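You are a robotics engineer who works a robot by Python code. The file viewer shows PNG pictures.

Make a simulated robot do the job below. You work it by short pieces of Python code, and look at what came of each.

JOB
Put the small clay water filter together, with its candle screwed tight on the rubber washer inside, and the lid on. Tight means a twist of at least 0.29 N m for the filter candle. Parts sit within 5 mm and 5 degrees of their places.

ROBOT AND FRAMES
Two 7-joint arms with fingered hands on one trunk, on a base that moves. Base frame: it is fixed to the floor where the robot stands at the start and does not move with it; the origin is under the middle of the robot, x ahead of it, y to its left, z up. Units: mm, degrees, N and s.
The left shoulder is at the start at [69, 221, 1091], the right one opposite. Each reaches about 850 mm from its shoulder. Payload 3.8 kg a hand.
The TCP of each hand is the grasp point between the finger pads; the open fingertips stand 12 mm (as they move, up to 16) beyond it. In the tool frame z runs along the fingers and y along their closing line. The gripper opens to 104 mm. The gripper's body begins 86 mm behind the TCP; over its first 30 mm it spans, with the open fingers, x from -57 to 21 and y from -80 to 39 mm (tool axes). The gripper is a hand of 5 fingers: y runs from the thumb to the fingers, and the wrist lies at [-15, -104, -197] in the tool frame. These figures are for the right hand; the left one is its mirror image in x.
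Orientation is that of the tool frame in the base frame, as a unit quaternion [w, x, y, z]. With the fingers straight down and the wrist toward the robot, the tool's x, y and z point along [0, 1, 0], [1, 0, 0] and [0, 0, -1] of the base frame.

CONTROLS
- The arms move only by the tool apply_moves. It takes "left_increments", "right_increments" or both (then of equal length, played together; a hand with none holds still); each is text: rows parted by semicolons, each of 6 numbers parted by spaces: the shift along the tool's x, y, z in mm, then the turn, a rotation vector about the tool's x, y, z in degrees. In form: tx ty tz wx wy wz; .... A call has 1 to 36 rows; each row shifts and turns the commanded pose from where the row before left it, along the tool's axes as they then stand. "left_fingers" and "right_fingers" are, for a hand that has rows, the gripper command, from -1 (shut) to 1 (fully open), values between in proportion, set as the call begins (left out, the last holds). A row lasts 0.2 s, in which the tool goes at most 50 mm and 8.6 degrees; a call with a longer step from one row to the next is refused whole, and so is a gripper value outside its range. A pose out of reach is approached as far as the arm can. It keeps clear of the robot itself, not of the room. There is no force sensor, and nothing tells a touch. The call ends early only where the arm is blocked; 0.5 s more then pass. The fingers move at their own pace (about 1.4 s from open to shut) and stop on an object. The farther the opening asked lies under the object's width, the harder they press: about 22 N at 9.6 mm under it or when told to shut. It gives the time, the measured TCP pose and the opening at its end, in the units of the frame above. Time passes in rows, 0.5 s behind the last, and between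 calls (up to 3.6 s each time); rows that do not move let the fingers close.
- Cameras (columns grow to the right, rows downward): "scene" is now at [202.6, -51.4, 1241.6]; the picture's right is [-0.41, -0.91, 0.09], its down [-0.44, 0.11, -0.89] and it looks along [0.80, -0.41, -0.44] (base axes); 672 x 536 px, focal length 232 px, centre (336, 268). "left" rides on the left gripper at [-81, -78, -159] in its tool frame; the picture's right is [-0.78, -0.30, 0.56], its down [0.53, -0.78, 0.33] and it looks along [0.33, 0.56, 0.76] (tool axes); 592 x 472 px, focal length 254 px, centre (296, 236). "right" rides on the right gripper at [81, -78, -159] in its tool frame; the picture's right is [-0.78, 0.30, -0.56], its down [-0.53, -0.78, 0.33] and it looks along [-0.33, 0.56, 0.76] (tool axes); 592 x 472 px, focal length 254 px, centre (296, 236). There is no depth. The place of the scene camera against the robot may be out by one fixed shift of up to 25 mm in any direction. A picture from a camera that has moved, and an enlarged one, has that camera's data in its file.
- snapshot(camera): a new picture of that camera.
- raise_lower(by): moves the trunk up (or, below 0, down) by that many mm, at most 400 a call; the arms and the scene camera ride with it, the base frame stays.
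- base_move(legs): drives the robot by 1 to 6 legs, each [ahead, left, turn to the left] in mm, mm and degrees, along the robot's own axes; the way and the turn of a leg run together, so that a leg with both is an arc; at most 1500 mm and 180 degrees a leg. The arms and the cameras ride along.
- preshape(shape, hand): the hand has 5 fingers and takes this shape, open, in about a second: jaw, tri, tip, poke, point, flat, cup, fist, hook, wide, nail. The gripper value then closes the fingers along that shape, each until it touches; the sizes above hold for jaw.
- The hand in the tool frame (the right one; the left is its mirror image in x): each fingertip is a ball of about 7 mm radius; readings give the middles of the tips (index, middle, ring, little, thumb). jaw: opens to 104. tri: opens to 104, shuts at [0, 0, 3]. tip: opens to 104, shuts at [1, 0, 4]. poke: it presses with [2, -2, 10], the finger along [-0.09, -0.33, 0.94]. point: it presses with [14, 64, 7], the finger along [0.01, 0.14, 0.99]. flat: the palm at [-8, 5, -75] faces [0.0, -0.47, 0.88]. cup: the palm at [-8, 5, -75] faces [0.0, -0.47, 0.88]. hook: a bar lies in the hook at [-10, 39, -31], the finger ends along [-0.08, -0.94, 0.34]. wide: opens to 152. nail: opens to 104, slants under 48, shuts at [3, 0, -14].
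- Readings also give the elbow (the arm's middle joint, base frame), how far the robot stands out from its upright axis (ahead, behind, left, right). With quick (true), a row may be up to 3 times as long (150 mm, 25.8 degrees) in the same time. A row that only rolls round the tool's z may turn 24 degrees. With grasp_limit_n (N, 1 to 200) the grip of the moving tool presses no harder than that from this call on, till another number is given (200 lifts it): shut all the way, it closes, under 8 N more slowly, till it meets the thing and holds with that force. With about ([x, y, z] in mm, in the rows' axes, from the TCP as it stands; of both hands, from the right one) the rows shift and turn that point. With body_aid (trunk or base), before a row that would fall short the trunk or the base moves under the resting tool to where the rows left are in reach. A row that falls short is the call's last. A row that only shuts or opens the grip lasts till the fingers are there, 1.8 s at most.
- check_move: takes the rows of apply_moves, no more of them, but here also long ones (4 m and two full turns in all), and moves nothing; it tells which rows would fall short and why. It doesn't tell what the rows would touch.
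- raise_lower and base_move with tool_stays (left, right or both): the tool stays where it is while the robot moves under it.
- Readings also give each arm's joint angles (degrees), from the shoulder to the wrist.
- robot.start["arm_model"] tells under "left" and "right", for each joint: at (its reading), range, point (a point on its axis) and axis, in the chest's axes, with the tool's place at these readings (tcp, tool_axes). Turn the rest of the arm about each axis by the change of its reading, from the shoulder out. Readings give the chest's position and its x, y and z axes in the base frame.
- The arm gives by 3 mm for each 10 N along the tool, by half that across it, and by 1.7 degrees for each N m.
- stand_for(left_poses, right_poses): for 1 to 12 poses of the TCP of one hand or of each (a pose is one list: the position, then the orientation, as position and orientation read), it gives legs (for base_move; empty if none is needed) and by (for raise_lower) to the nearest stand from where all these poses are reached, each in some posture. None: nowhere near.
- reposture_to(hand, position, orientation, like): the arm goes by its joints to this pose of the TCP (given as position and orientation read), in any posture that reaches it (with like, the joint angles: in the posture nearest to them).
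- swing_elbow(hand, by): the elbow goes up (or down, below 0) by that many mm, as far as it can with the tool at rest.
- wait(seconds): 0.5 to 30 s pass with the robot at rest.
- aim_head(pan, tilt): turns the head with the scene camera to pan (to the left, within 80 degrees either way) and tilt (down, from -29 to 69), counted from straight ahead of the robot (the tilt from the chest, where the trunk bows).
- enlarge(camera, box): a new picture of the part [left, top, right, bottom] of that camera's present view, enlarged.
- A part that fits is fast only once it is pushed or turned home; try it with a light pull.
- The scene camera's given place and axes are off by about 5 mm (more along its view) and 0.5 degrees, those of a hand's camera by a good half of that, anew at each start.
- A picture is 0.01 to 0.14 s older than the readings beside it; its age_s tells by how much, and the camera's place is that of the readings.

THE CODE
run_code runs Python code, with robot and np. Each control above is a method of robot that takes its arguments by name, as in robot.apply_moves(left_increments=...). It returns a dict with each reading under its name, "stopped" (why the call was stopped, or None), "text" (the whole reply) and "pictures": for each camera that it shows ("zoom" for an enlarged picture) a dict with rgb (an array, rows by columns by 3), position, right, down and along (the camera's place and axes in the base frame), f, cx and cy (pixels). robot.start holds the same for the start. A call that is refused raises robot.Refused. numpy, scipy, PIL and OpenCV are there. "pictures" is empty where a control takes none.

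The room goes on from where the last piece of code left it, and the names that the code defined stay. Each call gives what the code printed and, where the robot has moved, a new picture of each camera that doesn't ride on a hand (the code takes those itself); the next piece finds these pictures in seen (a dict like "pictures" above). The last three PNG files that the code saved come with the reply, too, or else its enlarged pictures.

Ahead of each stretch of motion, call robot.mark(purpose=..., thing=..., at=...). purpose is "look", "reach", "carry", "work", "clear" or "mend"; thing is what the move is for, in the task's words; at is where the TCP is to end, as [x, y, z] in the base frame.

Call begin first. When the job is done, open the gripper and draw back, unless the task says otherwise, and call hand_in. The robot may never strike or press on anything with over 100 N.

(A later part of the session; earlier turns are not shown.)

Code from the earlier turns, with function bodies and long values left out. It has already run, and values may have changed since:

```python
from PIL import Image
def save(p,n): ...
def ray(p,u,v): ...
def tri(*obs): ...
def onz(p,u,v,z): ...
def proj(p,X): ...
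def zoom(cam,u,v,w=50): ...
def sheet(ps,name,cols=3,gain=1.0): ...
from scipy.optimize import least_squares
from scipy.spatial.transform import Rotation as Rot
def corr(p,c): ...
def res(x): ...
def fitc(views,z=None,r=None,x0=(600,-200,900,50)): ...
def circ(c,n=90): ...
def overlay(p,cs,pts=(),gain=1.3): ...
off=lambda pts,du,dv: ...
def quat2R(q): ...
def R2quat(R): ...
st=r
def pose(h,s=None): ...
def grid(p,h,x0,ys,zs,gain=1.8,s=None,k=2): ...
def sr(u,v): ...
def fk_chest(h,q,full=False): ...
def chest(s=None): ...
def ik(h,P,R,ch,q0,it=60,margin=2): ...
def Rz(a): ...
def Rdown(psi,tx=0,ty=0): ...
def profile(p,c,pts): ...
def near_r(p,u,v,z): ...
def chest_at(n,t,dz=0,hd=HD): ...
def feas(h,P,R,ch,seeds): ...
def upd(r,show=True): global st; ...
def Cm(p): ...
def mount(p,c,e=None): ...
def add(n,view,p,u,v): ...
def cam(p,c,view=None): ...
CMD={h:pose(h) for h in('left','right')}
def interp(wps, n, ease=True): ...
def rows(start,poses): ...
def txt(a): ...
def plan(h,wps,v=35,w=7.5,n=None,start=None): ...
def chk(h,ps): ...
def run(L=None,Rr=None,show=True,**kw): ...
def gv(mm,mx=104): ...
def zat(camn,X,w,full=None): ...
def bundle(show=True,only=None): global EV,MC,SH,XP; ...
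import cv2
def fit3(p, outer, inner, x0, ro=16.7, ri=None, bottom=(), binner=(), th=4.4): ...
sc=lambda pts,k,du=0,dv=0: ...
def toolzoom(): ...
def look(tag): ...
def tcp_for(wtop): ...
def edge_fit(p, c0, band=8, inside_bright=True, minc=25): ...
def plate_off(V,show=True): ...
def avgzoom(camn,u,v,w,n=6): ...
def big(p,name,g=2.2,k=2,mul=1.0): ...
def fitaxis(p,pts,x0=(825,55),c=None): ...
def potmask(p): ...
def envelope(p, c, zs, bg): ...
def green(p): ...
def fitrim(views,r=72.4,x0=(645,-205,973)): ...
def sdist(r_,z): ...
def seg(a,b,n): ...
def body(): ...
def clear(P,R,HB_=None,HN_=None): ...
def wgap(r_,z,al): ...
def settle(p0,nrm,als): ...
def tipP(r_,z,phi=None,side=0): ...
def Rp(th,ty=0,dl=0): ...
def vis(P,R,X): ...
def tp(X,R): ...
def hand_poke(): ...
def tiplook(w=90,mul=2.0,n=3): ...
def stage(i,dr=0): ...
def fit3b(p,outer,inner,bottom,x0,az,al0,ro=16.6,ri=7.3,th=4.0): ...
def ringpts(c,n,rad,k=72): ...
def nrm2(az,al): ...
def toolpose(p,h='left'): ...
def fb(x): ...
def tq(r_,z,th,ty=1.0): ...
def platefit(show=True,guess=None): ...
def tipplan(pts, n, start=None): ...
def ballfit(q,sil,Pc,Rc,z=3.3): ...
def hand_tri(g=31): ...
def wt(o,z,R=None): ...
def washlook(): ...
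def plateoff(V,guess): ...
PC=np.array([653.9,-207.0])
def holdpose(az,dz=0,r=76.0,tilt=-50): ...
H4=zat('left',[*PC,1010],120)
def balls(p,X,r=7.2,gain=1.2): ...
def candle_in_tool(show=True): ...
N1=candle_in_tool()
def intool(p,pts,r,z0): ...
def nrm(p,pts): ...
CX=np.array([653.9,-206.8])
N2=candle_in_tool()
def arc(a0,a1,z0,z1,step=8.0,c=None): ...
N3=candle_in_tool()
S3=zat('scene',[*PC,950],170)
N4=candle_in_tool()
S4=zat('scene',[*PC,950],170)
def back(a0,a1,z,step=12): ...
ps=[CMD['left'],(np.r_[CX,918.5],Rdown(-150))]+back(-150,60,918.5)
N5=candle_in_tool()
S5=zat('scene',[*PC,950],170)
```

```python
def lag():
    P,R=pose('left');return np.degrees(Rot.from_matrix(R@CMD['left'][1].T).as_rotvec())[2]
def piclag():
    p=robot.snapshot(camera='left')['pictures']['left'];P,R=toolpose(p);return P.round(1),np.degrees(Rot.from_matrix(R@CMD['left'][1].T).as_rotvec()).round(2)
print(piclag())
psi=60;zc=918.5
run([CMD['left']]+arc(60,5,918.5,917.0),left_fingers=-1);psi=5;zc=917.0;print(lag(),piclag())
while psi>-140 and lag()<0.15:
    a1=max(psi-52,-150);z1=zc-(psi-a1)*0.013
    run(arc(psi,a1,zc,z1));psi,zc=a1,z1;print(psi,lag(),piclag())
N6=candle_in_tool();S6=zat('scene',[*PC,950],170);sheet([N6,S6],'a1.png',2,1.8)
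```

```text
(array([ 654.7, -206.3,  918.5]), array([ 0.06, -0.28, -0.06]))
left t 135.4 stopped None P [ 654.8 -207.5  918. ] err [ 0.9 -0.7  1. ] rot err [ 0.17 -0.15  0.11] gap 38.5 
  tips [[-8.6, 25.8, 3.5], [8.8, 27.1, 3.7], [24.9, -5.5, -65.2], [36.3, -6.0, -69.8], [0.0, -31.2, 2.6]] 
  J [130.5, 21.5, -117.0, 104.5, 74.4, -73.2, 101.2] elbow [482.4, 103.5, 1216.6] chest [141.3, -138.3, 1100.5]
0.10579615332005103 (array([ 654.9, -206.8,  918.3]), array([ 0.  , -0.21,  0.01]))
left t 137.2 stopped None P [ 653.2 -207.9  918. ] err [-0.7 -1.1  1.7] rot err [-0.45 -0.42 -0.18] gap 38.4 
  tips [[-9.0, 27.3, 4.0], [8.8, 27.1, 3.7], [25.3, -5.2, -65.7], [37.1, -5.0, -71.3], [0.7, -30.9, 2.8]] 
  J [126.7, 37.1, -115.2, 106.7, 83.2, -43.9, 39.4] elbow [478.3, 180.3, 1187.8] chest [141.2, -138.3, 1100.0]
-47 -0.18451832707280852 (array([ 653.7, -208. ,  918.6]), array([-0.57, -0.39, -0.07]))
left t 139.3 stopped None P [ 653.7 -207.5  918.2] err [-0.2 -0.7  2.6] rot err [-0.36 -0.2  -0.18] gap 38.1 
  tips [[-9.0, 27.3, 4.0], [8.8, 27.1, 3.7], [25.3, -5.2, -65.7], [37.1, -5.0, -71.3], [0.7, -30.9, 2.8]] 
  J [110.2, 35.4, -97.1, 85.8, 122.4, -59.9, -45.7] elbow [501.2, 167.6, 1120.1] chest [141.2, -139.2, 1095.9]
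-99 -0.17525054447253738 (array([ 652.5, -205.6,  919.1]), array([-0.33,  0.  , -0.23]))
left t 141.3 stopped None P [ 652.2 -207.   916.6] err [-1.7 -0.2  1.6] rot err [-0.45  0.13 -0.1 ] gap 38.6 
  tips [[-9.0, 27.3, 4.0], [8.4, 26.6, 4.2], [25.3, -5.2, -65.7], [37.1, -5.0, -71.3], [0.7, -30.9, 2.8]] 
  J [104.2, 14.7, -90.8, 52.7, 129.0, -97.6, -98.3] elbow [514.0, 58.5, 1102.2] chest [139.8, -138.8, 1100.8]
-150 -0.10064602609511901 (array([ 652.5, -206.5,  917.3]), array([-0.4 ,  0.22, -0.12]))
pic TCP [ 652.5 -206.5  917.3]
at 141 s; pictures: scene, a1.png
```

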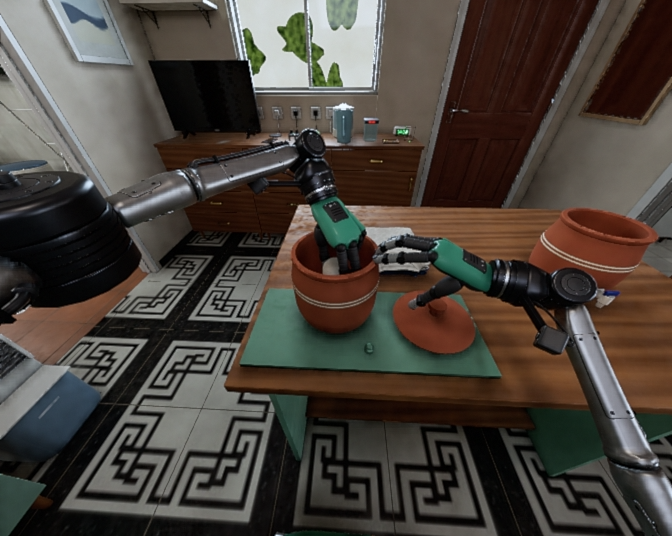

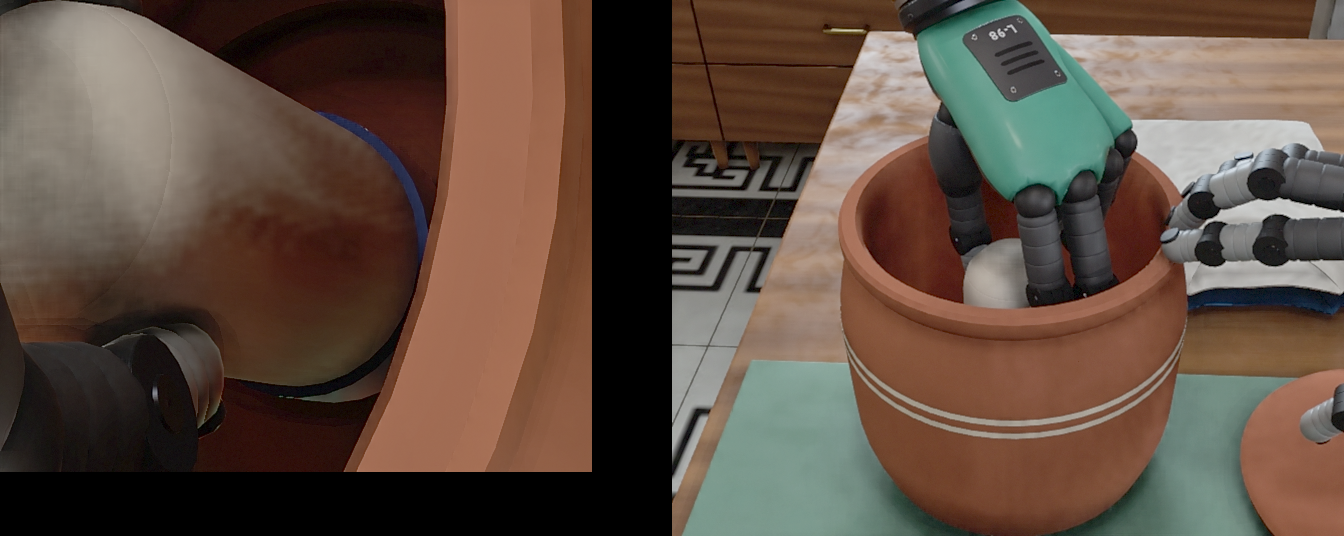

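```python
def stroke(zb,a0=60,chunk=52,first=55):
    global psi,zc
    ps=[CMD['left'],(np.r_[CX,zb],CMD['left'][1])]+back(psi,a0,zb)
    run(ps,left_fingers=gv(56),show=False);print('back',pose('left')[0],lag(),piclag())
    psi=a0-first;zc=zb-1.2
    run([CMD['left']]+arc(a0,psi,zb,zc),left_fingers=-1,show=False);print(psi,pose('left')[0],round(lag(),2),piclag(),st['left_fingertips'][:2],st['left_fingertips'][4])
    while psi>-140 and (lag()+piclag()[1][2])/2<0.2:
        a1=max(psi-chunk,-150);z1=zc-(psi-a1)*0.009
        run(arc(psi,a1,zc,z1),show=False);psi,zc=a1,z1;print(psi,pose('left')[0],round(lag(),2),piclag(),st['left_fingertips'][:2],st['left_fingertips'][4],st['stopped'])
stroke(917.5)
N7=candle_in_tool();S7=zat('scene',[*PC,950],170);sheet([N7,S7],'a1.png',2,1.8)
```

```text
back [ 653.6 -206.4  918.7] 0.09287018396782562 (array([ 654.7, -204.9,  917.8]), array([-0.28, -0.2 ,  0.01]))
5 [ 653.7 -208.   917.1] -0.22 (array([ 654.5, -207.6,  916.9]), array([-0.02,  0.06, -0.48])) [[-8.7, 27.0, 4.5], [9.7, 27.6, 3.4]] [0.2, -30.2, 2.5]
-47 [ 653.6 -208.   916.8] -0.29 (array([ 655.1, -207.6,  916.5]), array([-0.34,  0.1 , -0.45])) [[-8.7, 27.0, 4.5], [9.7, 27.6, 3.4]] [0.2, -30.2, 2.5] None
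-99 [ 653.5 -206.7  917.1] -0.29 (array([ 652.6, -206.8,  916.7]), array([-0.29,  0.03, -0.46])) [[-8.7, 27.0, 4.5], [9.7, 27.6, 3.4]] [-0.4, -28.3, 3.4] None
-150 [ 653.2 -206.2  916.7] -0.0 (array([ 652.8, -204. ,  916. ]), array([-0.24,  0.16,  0.  ])) [[-8.7, 27.0, 4.5], [9.7, 27.6, 3.4]] [1.3, -29.2, 2.6] None
pic TCP [ 652.8 -204.   916. ]
at 156 s; pictures: scene, a1.png
```

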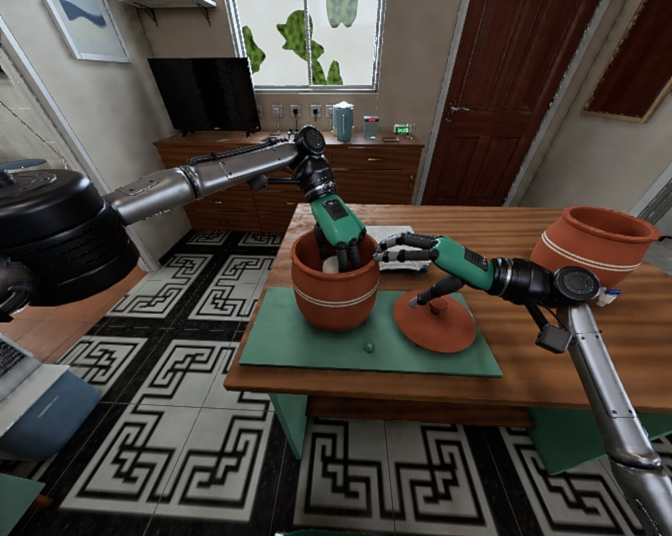

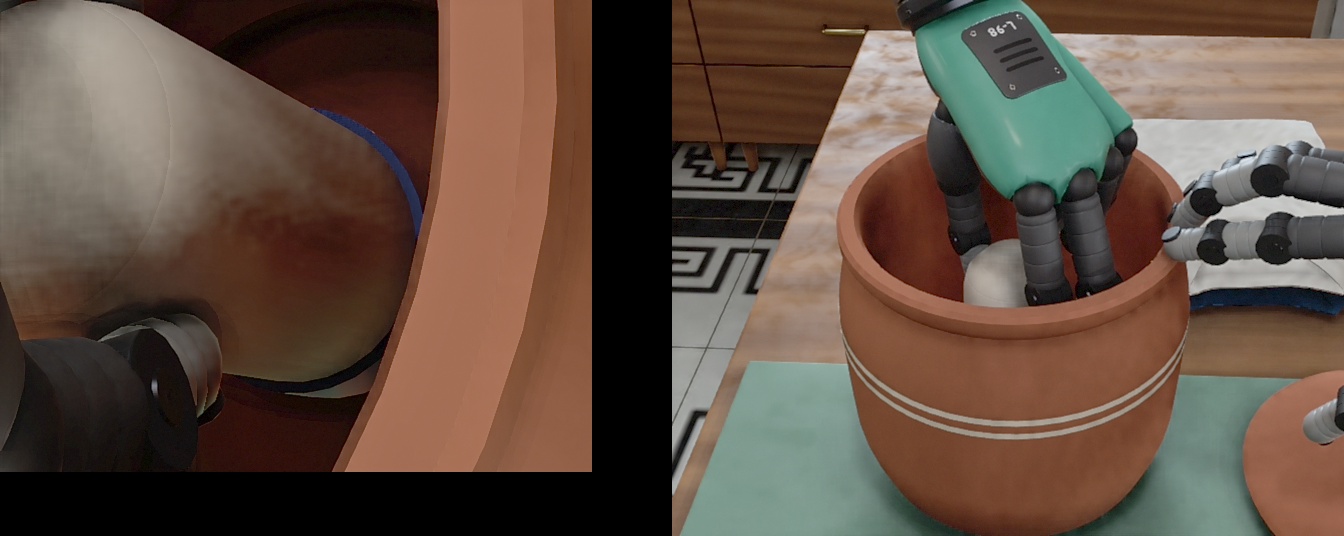

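```python
def hp(p,s1=1.0,s2=8,k=25):
    g=p['rgb'].astype(np.float32).mean(2);a=cv2.GaussianBlur(g,(0,0),s1);b=cv2.GaussianBlur(g,(0,0),s2)
    q=dict(p);q['rgb']=np.repeat(np.clip(128+k*100*(a-b)/(b+20),0,255)[:,:,None],3,2);return q
sheet([hp(x,1.5,10,20) for x in(N4,N6,N7,N2,N3,N5)],'a1.png',3,1)
sheet([hp(x,2,12,25) for x in(S4,S6,S7,S5)],'a2.png',2,1)
```

```text
at 156 s; pictures: a1.png, a2.png
```

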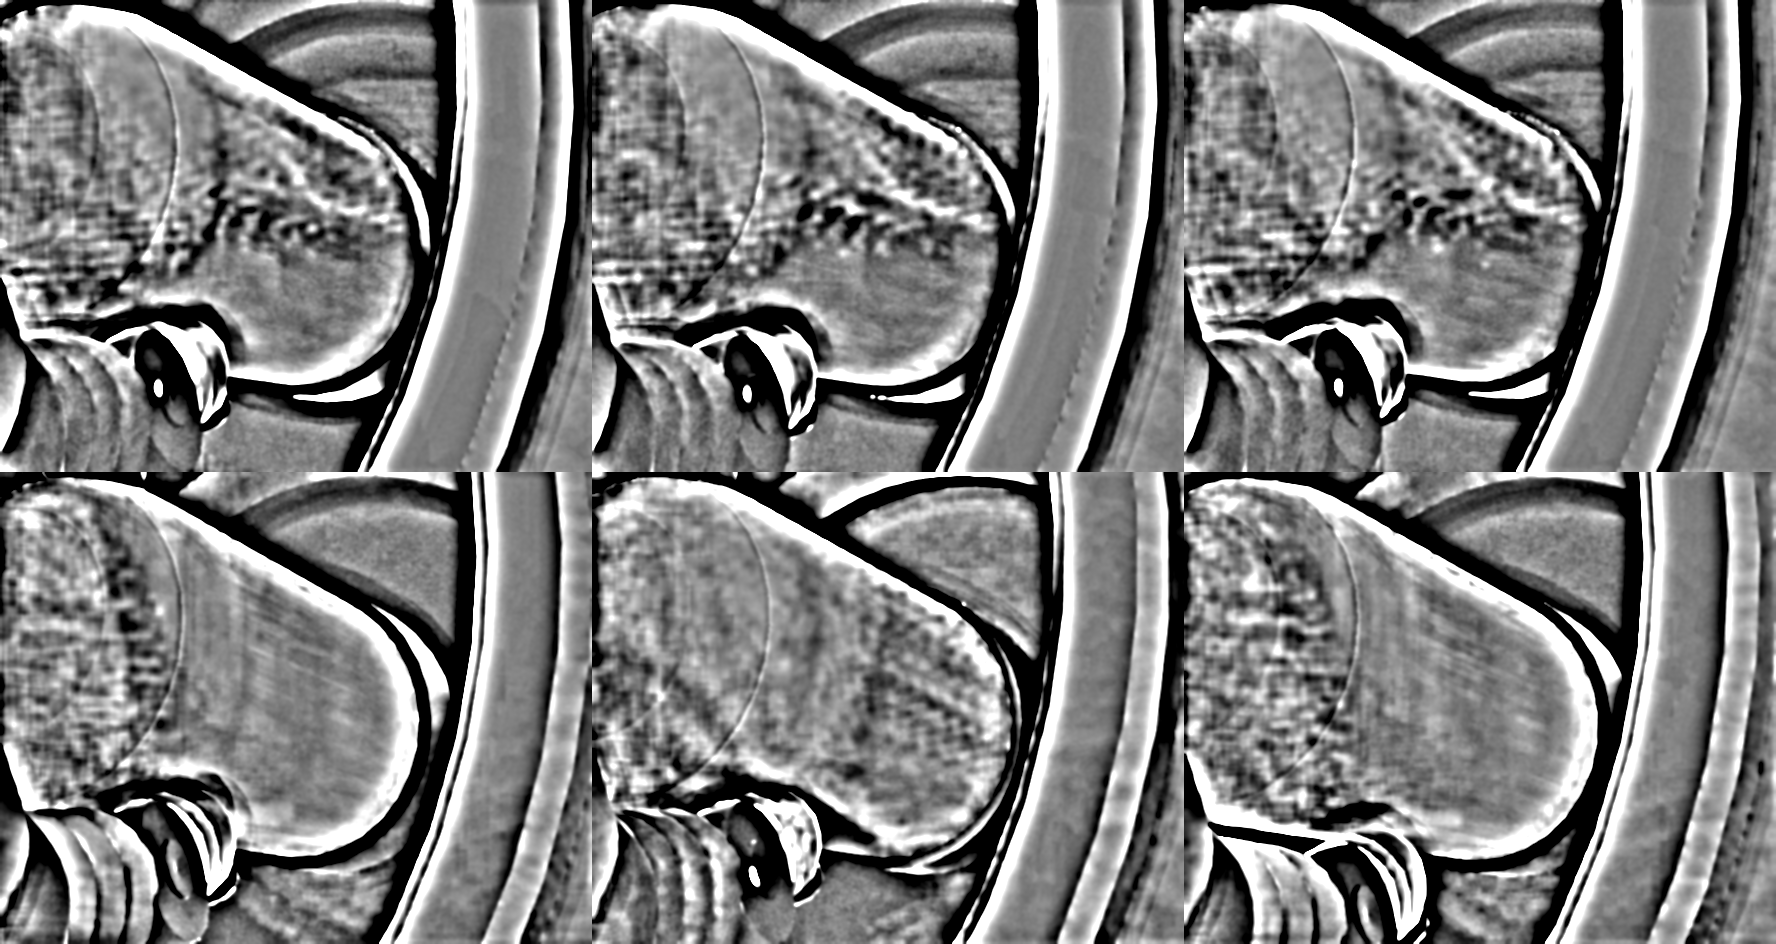

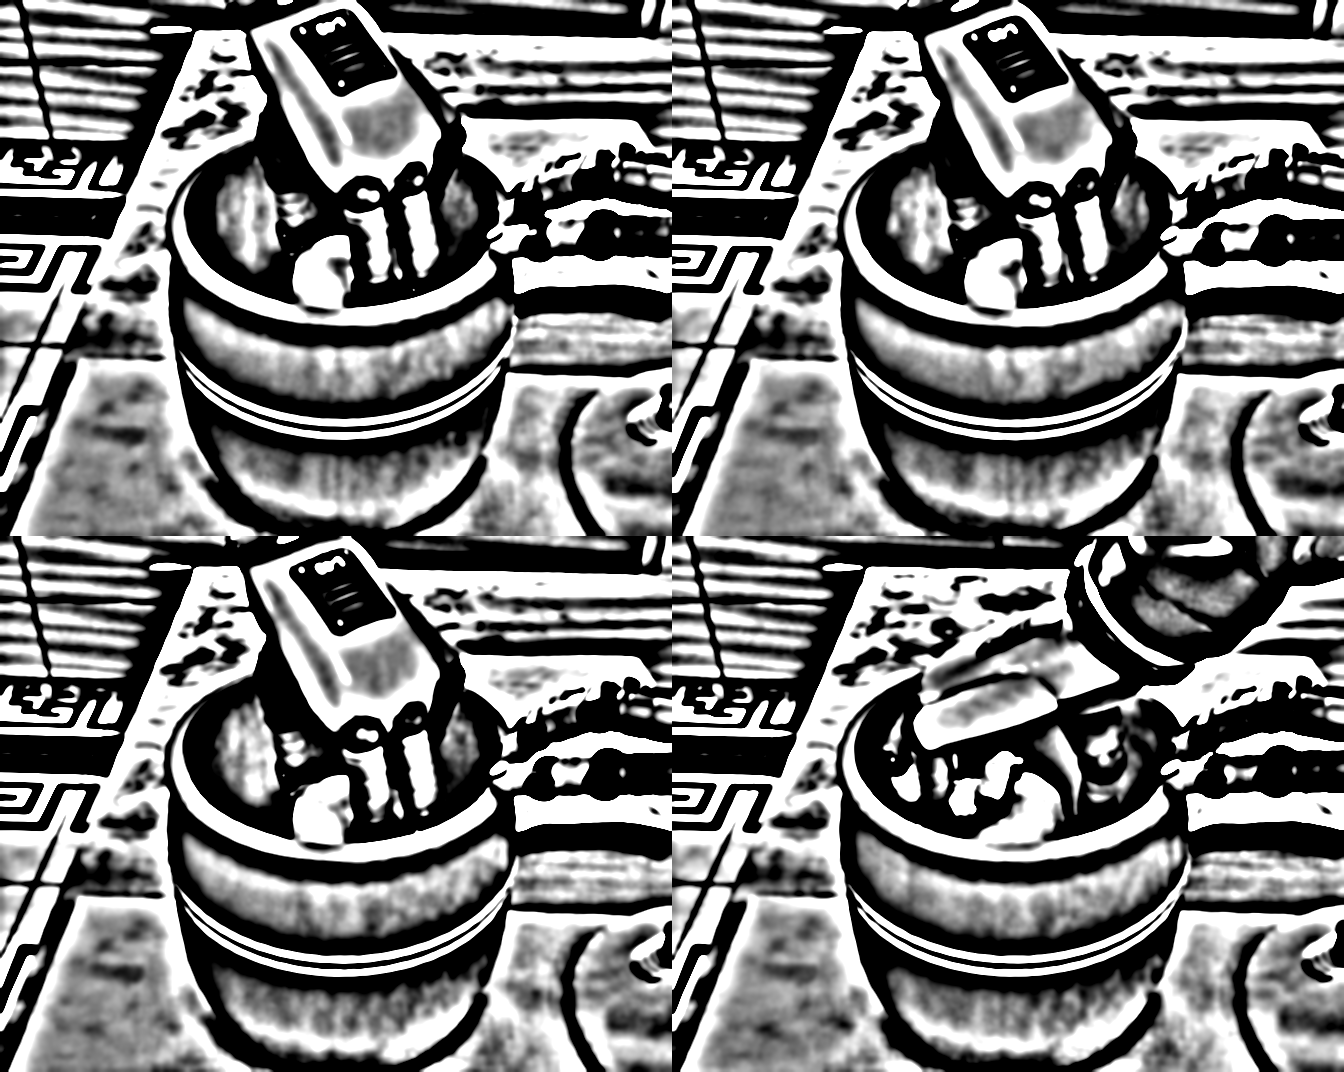

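```python
from scipy.ndimage import map_coordinates
def edge_v(p,u,v0,v1,sign=1,ch=2):
    g=cv2.GaussianBlur(p['rgb'][:,:,ch].astype(np.float32),(0,0),.7);col=g[v0:v1,u];d=sign*np.gradient(col);i=d.argmax()
    i=min(max(i,2),len(d)-3);w=np.clip(d[i-2:i+3],0,None);return v0+i+(w*np.arange(-2,3)).sum()/w.sum()
for n,p in(('S3',S3),('S4',S4),('S5',S5),('S6',S6),('S7',S7)):
    top=[edge_v(p,u,228,262,1) for u in(325,330,335,340)];rimv=[edge_v(p,u,298,316,-1) for u in(325,330,335,340)]
    print(n,np.round(top,2),np.round(rimv,2),'diff',(np.mean(rimv)-np.mean(top)).round(2), p['cx'],p['cy'])
sheet([dict(rgb=cv2.resize(p['rgb'][200:334,260:428],(672,536),interpolation=cv2.INTER_CUBIC)) for p in(S3,S4,S6,S7)],'a1.png',2,1.3)
```

```text
S3 [241.24 243.76 234.33 233.68] [307.74 307.21 307.14 307.29] diff 69.09 343.9 283.8
S4 [237.52 236.04 235.15 235.11] [307.31 307.33 307.67 307.72] diff 71.55 343.9 279.8
S5 [260.63 249.35 229.75 259.72] [306.88 306.92 306.8  306.78] diff 56.98 343.9 287.7
S6 [240.34 239.06 238.22 238.07] [307.91 308.03 308.16 308.6 ] diff 69.25 343.9 279.8
S7 [241.32 240.03 239.14 238.74] [306.86 306.97 307.08 307.26] diff 67.24 343.9 285.8
at 156 s; pictures: a1.png
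```

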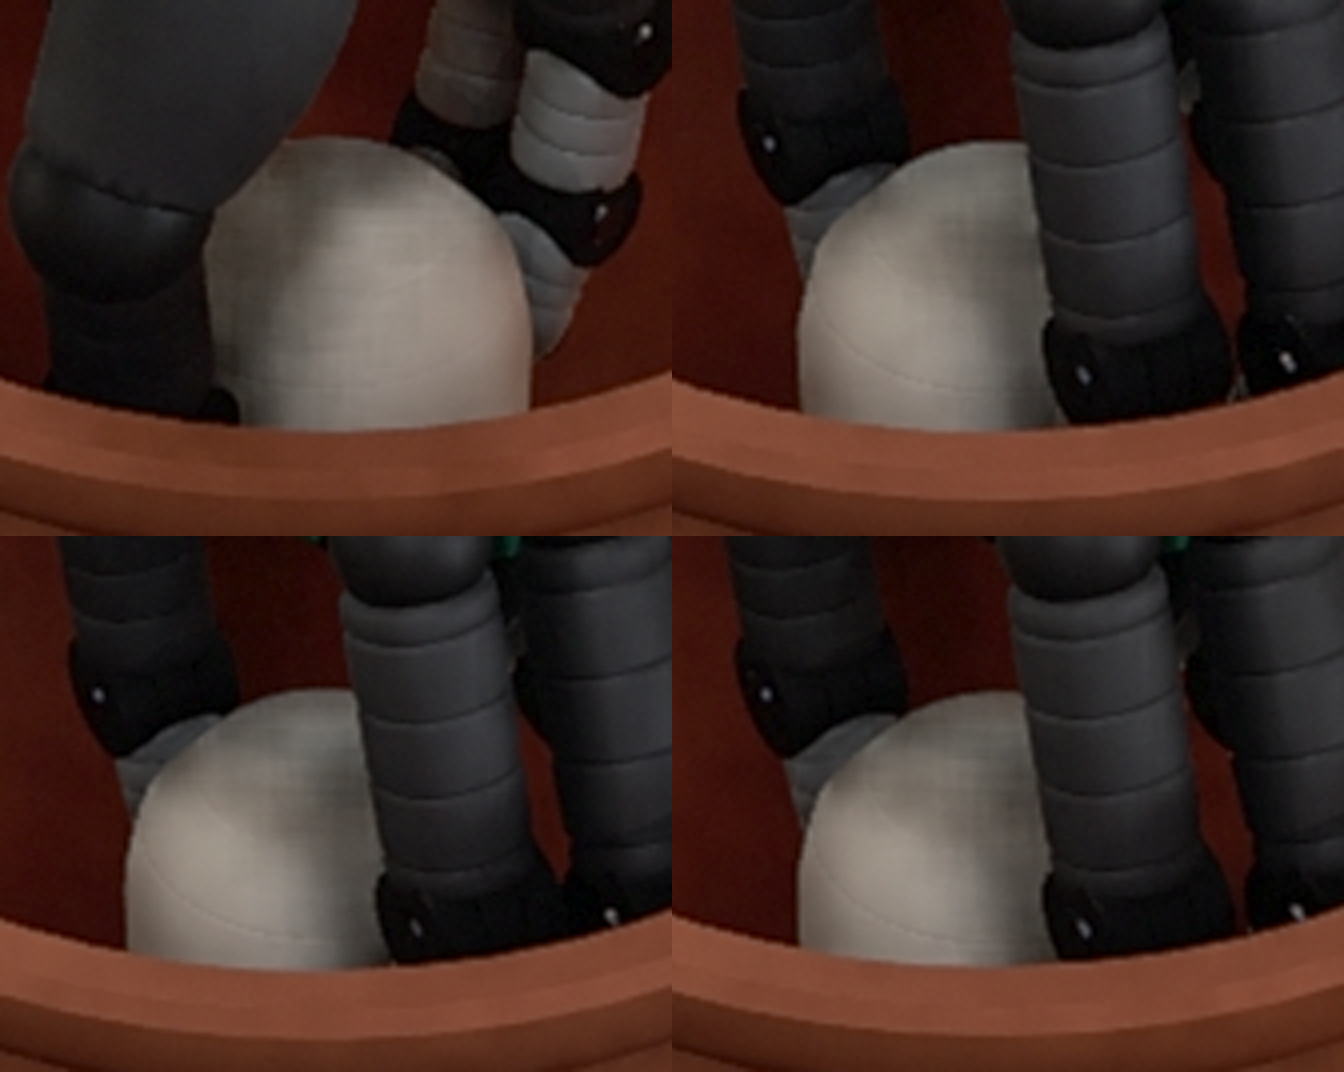

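```python
full=robot.snapshot(camera='scene')['pictures']['scene'];u,v=proj(full,[*PC,955])[0]
S8=avgzoom('scene',u,v,106,5);big(S8,'a1.png',1.3,2)
full=robot.snapshot(camera='left')['pictures']['left'];u,v=proj(full,[*PC,900])[0]
N8=avgzoom('left',u,v,330,3);big(N8,'a2.png',1.8,2)
```

```text
at 156 s; pictures: a1.png, a2.png
```

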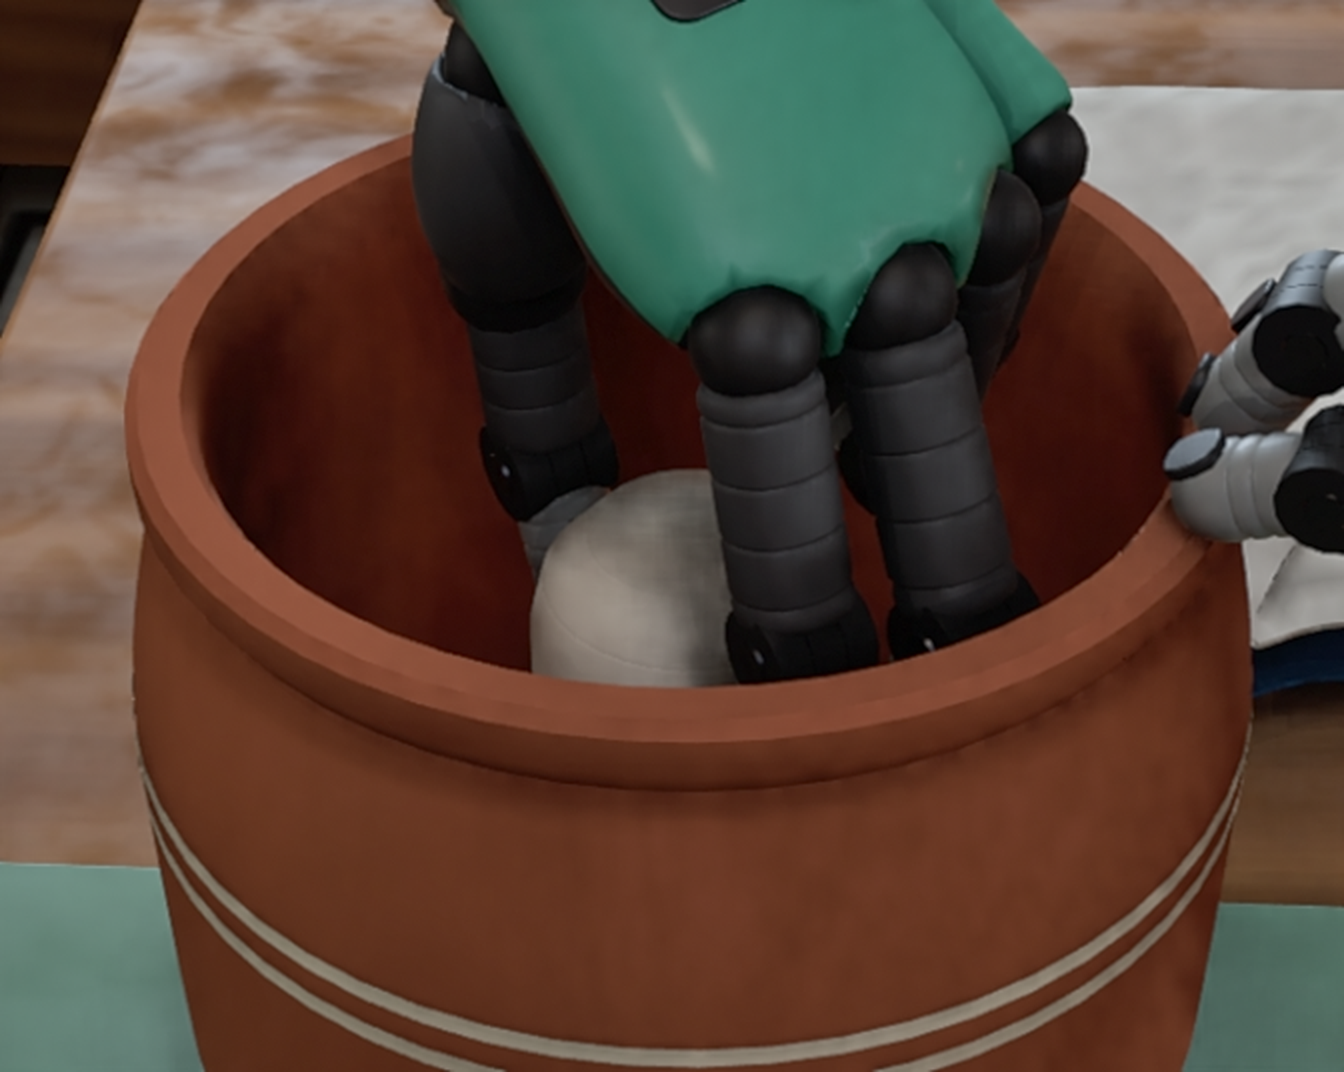

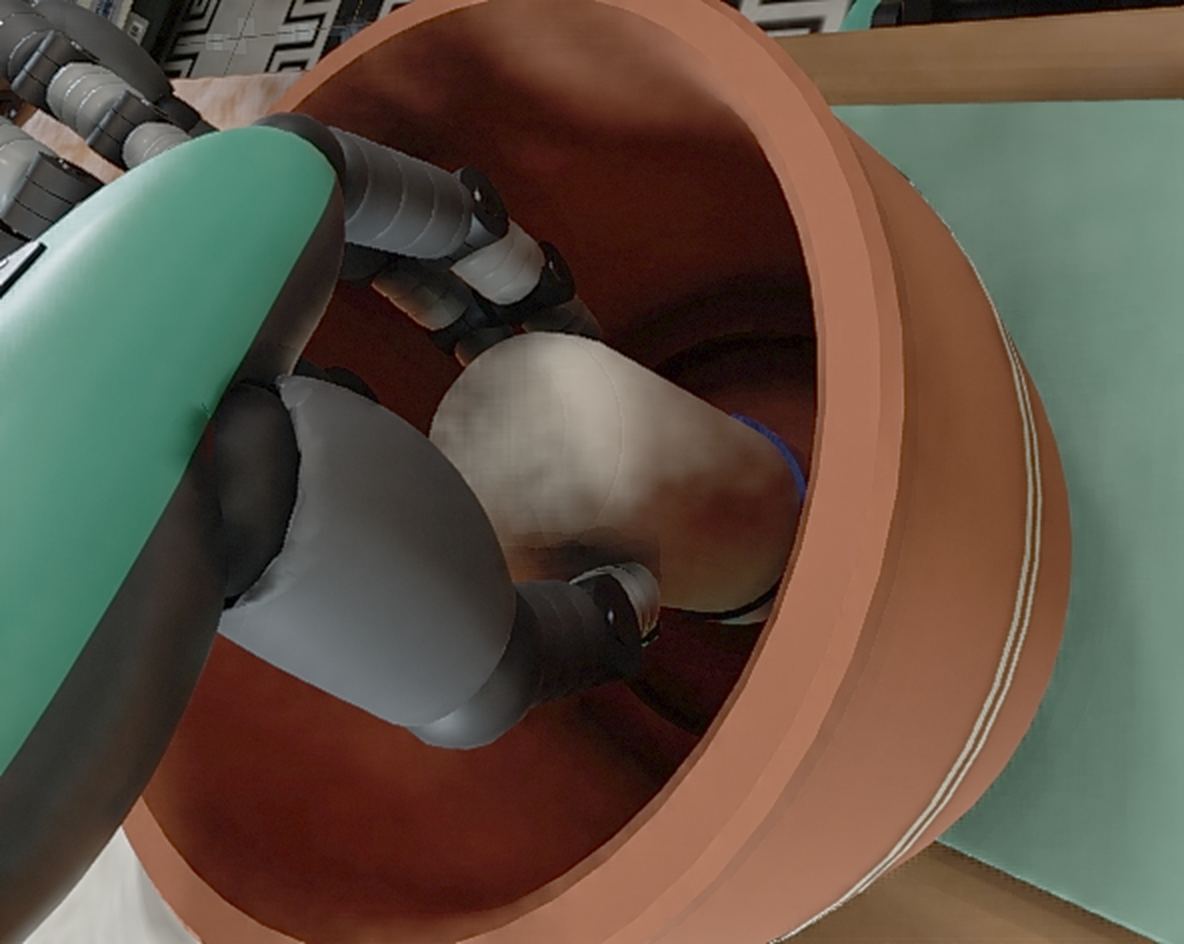

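```python
c8=cam(S8,'S','S2')
rin=sc([(400,157),(290,218),(215,295),(181,380),(188,460),(235,555),(1185,330),(1140,255),(1075,203)],2)
rout=sc([(400,137),(290,186),(200,260),(145,350),(135,430),(170,520),(250,600),(370,670),(520,710),(680,721),(850,707),(1000,660),(1120,592),(1200,270),(1150,220)],2)
f=fitrim([(c8,rin,72.4),(c8,rout,78.4)],x0=(*PC,974));print(f)
fi=fitc([(c8,rout)],z=974,x0=(*PC,974,78));print(fi,fitc([(c8,rin)],z=974,x0=(*PC,974,78)))
c0=fi[0][:2]
sh=sc([(560,618),(590,645),(640,664),(690,669)],2)
for r in(22.4,23,23.6):
    s=least_squares(lambda z:[np.linalg.norm(onz(c8,u,v,z[0])[:2]-c0)-r for u,v in sh],[930]);print(r,s.x.round(1),s.fun.round(1))
print(fitaxis(c8,sh,x0=(930,23),c=c0))
```

```text
(array([ 651.98, -205.95,  974.56,   -0.94,   -0.43]), np.float64(1.55))
(array([ 652.5, -206.6,  974. ,   79. ]), np.float64(1.4)) (array([ 651.6, -206.5,  974. ,   73.2]), np.float64(1.39))
22.4 [934.4] [-0.2  0.1  0.1 -0. ]
23 [935.] [-0.5 -0.   0.1  0.1]
23.6 [935.6] [-0.7 -0.1  0.2  0.2]
(array([934.1,  22.1]), np.float64(0.11))
at 156 s; pictures: none, as the robot has not moved
```

```python
def ringprof(p,ctool=(0,-0.7,-15.5),r=22.6,band=2.0,ang=(-178,-60),mode='ridge'):
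    # sample the picture on a ring about the candle's axis, in tool axes
    c=cam(p,'L');TP_,TR_=toolpose(p);g=cv2.GaussianBlur(p['rgb'].astype(np.float32).mean(2),(0,0),.6)
    th=np.radians(np.arange(ang[0],ang[1],.5));rr=np.arange(r-band,r+band,.03)
    X=np.array(ctool)+np.stack([rr[:,None]*np.cos(th),rr[:,None]*np.sin(th),0*rr[:,None]*th],-1)
    uv=proj(c,TP_+X.reshape(-1,3)@TR_.T)
    im=map_coordinates(g,[uv[:,1]-.5,uv[:,0]-.5],order=3).reshape(len(rr),len(th))
    return np.degrees(th),rr,im
ims=[]
for p in(H4,N1,N2,N3,N4,N5,N6,N7):
    th,rr,im=ringprof(p,ang=(-205,-70));d=im-cv2.GaussianBlur(im,(0,0),sigmaX=1,sigmaY=12)
    ims.append(cv2.resize(np.clip(128+d*25,0,255).astype(np.uint8),None,fx=4,fy=1))
Image.fromarray(np.vstack(ims)).save('a1.png')
```

```text
at 156 s; pictures: a1.png
```

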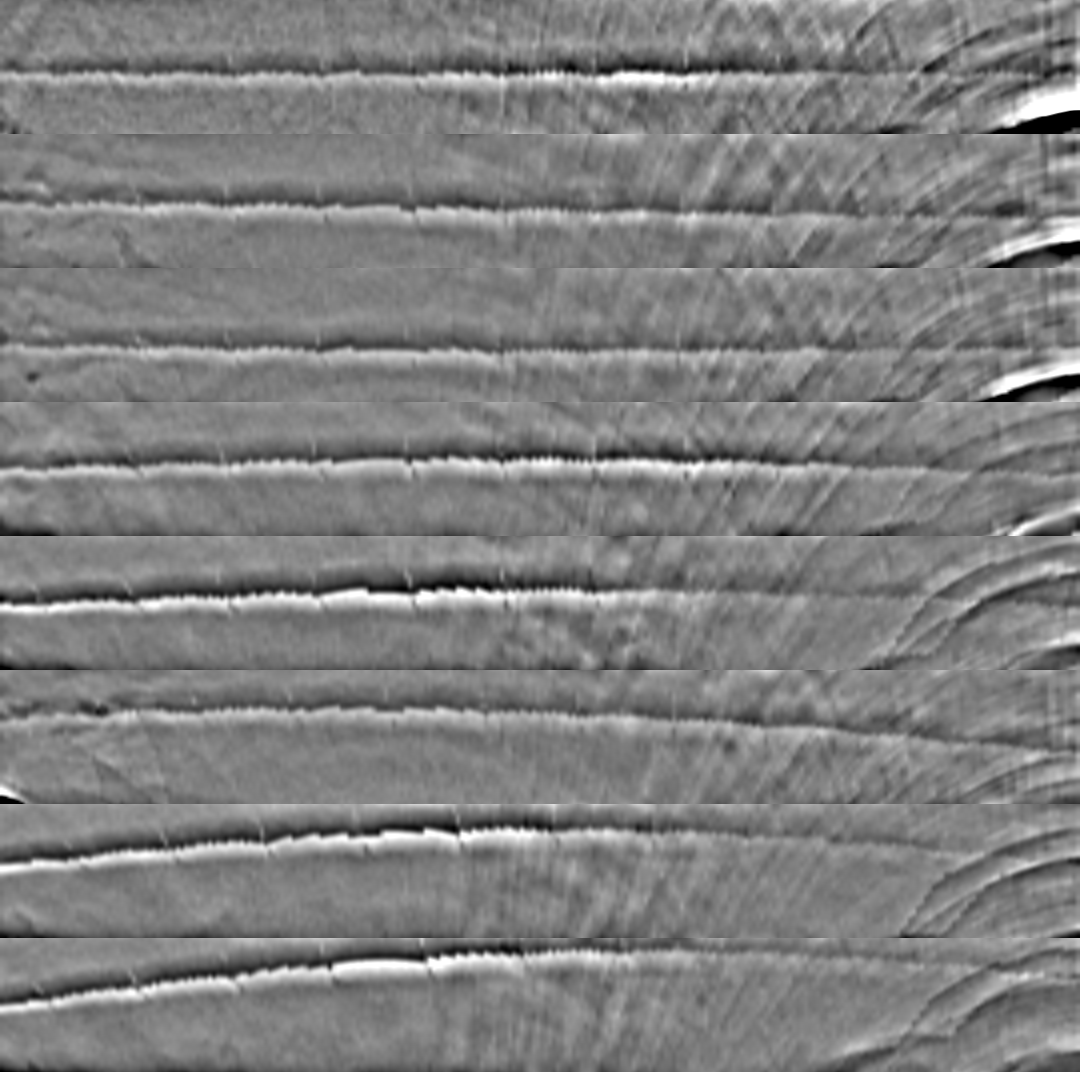

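```python
STR=[]
def strip(tag):
    full=robot.snapshot(camera='left')['pictures']['left'];TP,TR=toolpose(full)
    u,v=proj(full,TP+TR@[-14,-14,-17])[0];p=avgzoom('left',u,v,96,3);STR.append((tag,p));return p
def showstrips(k=8,name='a1.png',z=-17):
    ims=[]
    for tag,p in STR[-k:]:
        th,rr,im=ringprof(p,ctool=(0,-.7,z),band=2.2,ang=(-205,-100));d=im-cv2.GaussianBlur(im,(0,0),sigmaX=1,sigmaY=12)
        a=cv2.resize(np.clip(128+d*25,0,255).astype(np.uint8),None,fx=6,fy=1);a=np.ascontiguousarray(a);cv2.putText(a,str(tag),(5,14),0,.5,255);ims.append(a)
    Image.fromarray(np.vstack(ims)).save(name)
def rep():
    print('psi',psi,pose('left')[0],'lag',round(lag(),2),piclag(),st['left_fingertips'][:2],st['left_fingertips'][4],st['stopped'])
def swingback(zb,a0=60):
    global psi,zc
    run([CMD['left'],(np.r_[CX,zb],CMD['left'][1])]+back(psi,a0,zb),left_fingers=gv(56),show=False);psi,zc=a0,zb;rep();strip('open %d'%psi)
def turn(d,grip=False,step=8):
    global psi,zc
    z1=zc-d*0.0062-(0.6 if grip else 0)
    run(([CMD['left']] if grip else [])+arc(psi,psi-d,zc,z1,step),show=False,**({'left_fingers':-1} if grip else {}));psi,zc=psi-d,z1;rep();strip('turn %d'%psi)
strip('end3')
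swingback(916.5);turn(73,True)
showstrips()
```

```text
psi 60 [ 653.  -207.7  914.7] lag -0.13 (array([ 654.8, -206.3,  917.4]), array([-0.11, -0.18, -0.18])) [[-8.1, 35.2, 4.0], [7.1, 35.1, 4.3]] [0.2, -35.6, 3.0] None
psi -13 [ 653.2 -207.9  914.4] lag -0.16 (array([ 653.2, -206.8,  916.1]), array([-0.01,  0.02, -0.24])) [[-8.1, 27.4, 4.3], [9.1, 27.3, 4.1]] [-0.8, -29.8, 3.4] None
at 165 s; pictures: scene, a1.png
```

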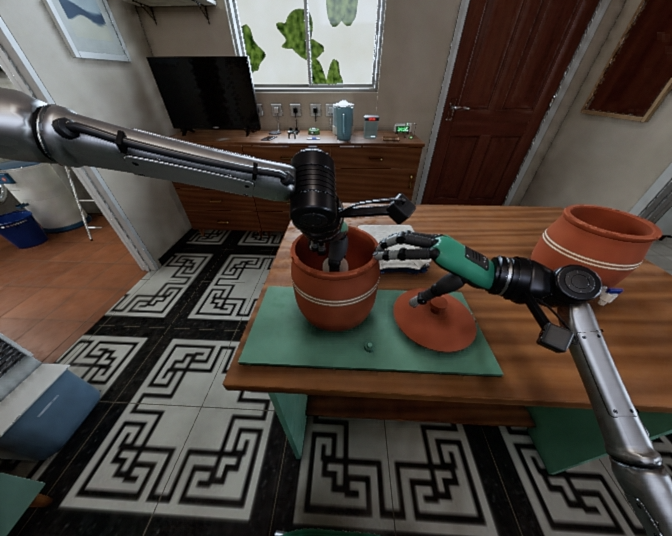

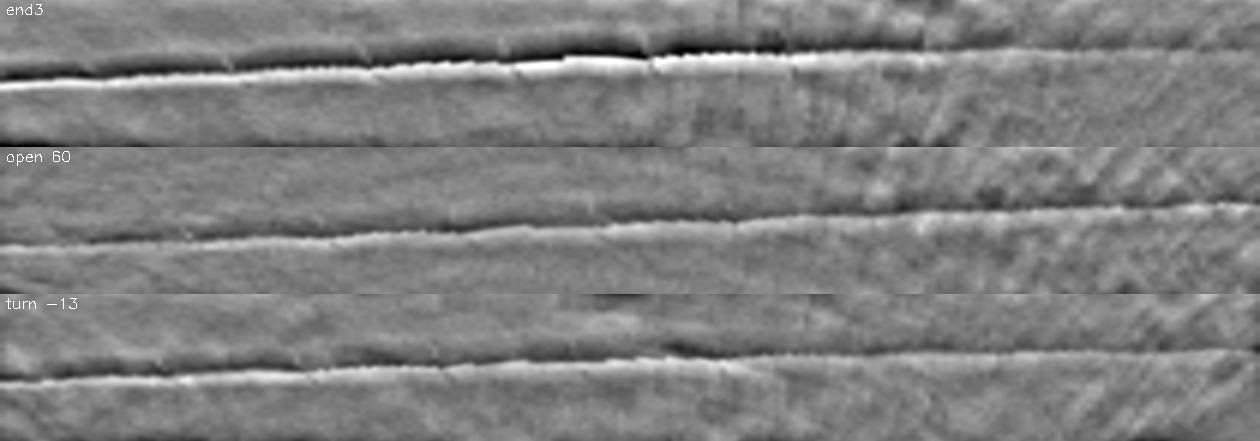

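```python
def strip(tag):
    full=robot.snapshot(camera='left')['pictures']['left'];TP,TR=toolpose(full)
    u,v=proj(full,TP+TR@[-14,-14,-17])[0];p=avgzoom('left',u,v,96,6);STR.append((tag,p));return p
turn(73);showstrips()
```

```text
psi -86 [ 653.7 -205.9  915.5] lag -0.56 (array([ 653.1, -207.4,  916.7]), array([-0.12,  0.01, -0.51])) [[-8.1, 27.4, 4.3], [9.1, 27.3, 4.1]] [-0.5, -28.7, 3.4] None
at 168 s; pictures: scene, a1.png
```

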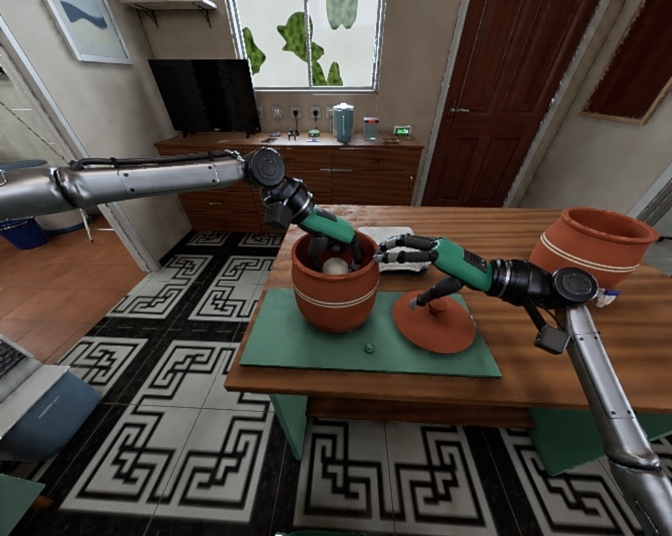

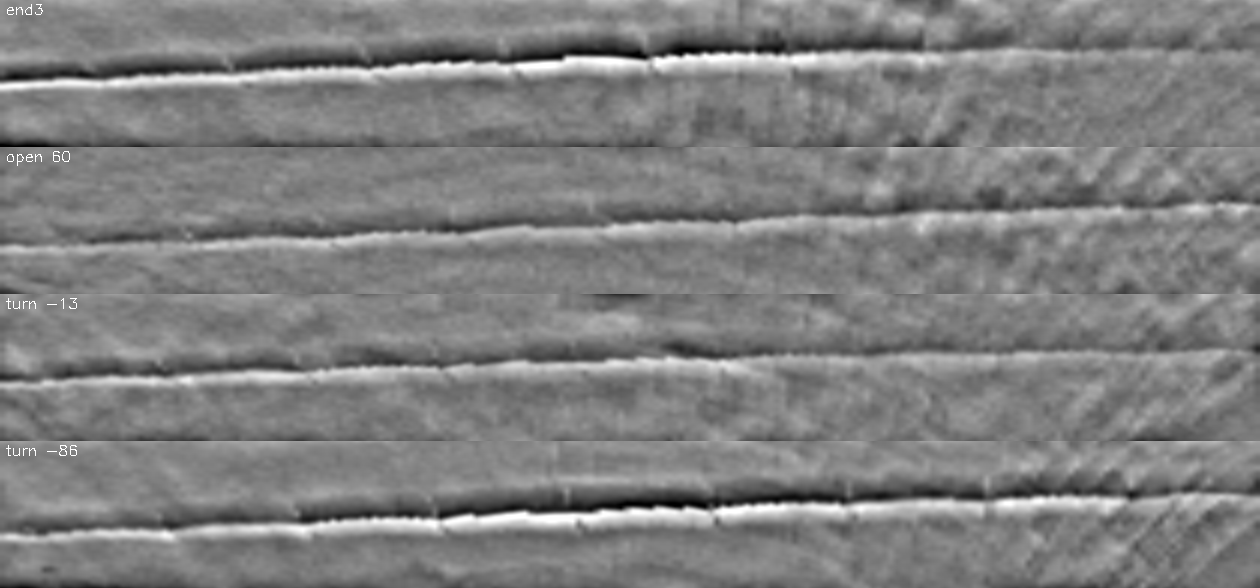

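```python
turn(62);showstrips(4)
S9=zat('scene',[*PC,950],170)
top=[edge_v(S9,u,228,262,1) for u in(325,330,335,340)];rimv=[edge_v(S9,u,298,316,-1) for u in(325,330,335,340)];print(np.round(top,2),np.round(rimv,2),np.mean(rimv)-np.mean(top),S9['cy'])
```

```text
psi -148 [ 653.8 -205.6  915.2] lag -0.25 (array([ 654.6, -206.6,  916.7]), array([-0.3 ,  0.11, -0.36])) [[-7.9, 26.9, 4.1], [9.1, 27.3, 4.1]] [-0.3, -28.2, 2.9] None
[243.71 242.22 241.13 240.33] [306.75 306.83 306.98 307.04] 65.052019264204 279.8
at 170 s; pictures: scene, a1.png
```

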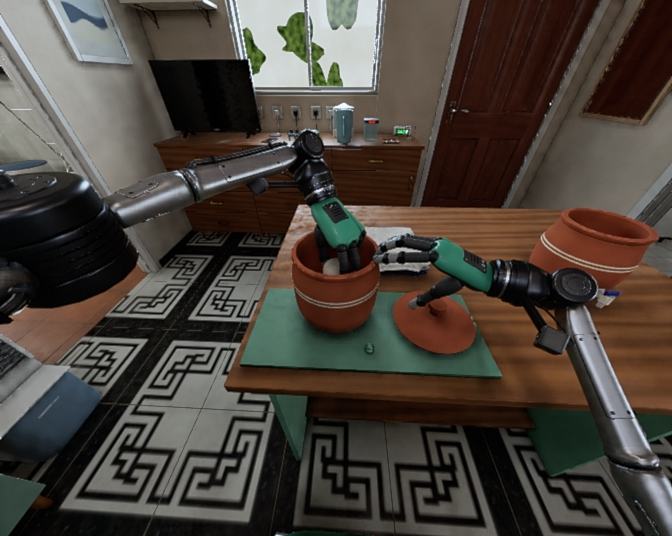

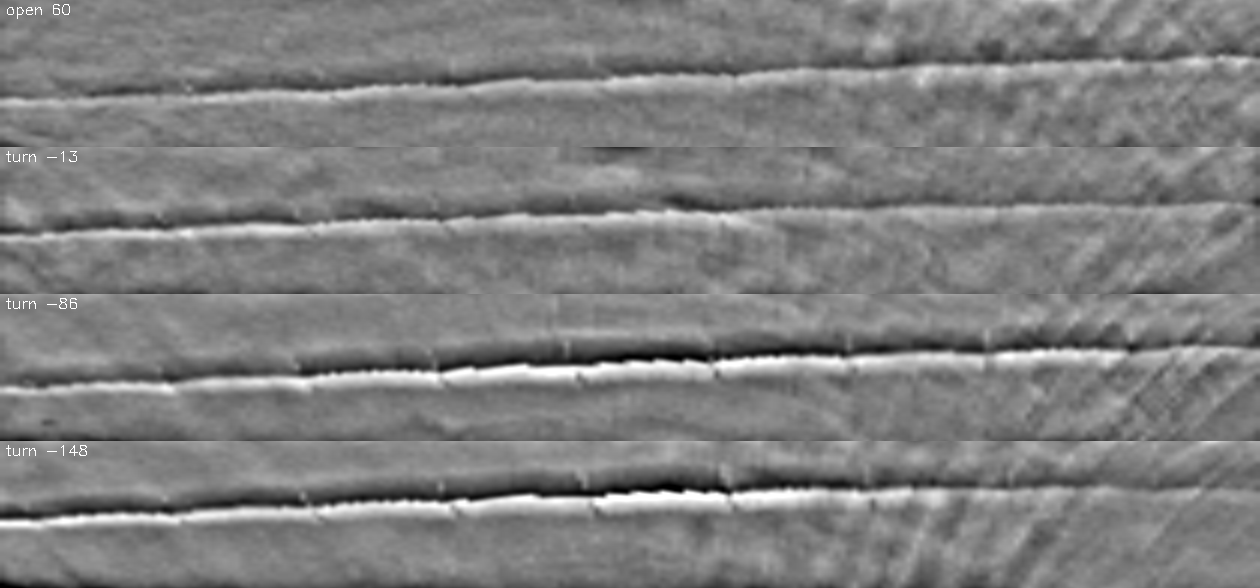

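```python
swingback(915.5);turn(73,True);showstrips(4)
```

```text
psi 60 [ 654.2 -206.3  916.2] lag -0.27 (array([ 655.3, -206.1,  916.8]), array([-0.13, -0.26, -0.28])) [[-9.1, 34.3, 4.0], [9.0, 34.3, 3.8]] [-0.3, -35.2, 2.2] None
psi -13 [ 654.1 -207.1  916.1] lag -0.49 (array([ 654.2, -205.5,  916.8]), array([-0.02, -0.06, -0.54])) [[-7.6, 30.0, 4.3], [9.4, 27.8, 4.1]] [0.5, -28.0, 2.9] None
at 179 s; pictures: scene, a1.png
```

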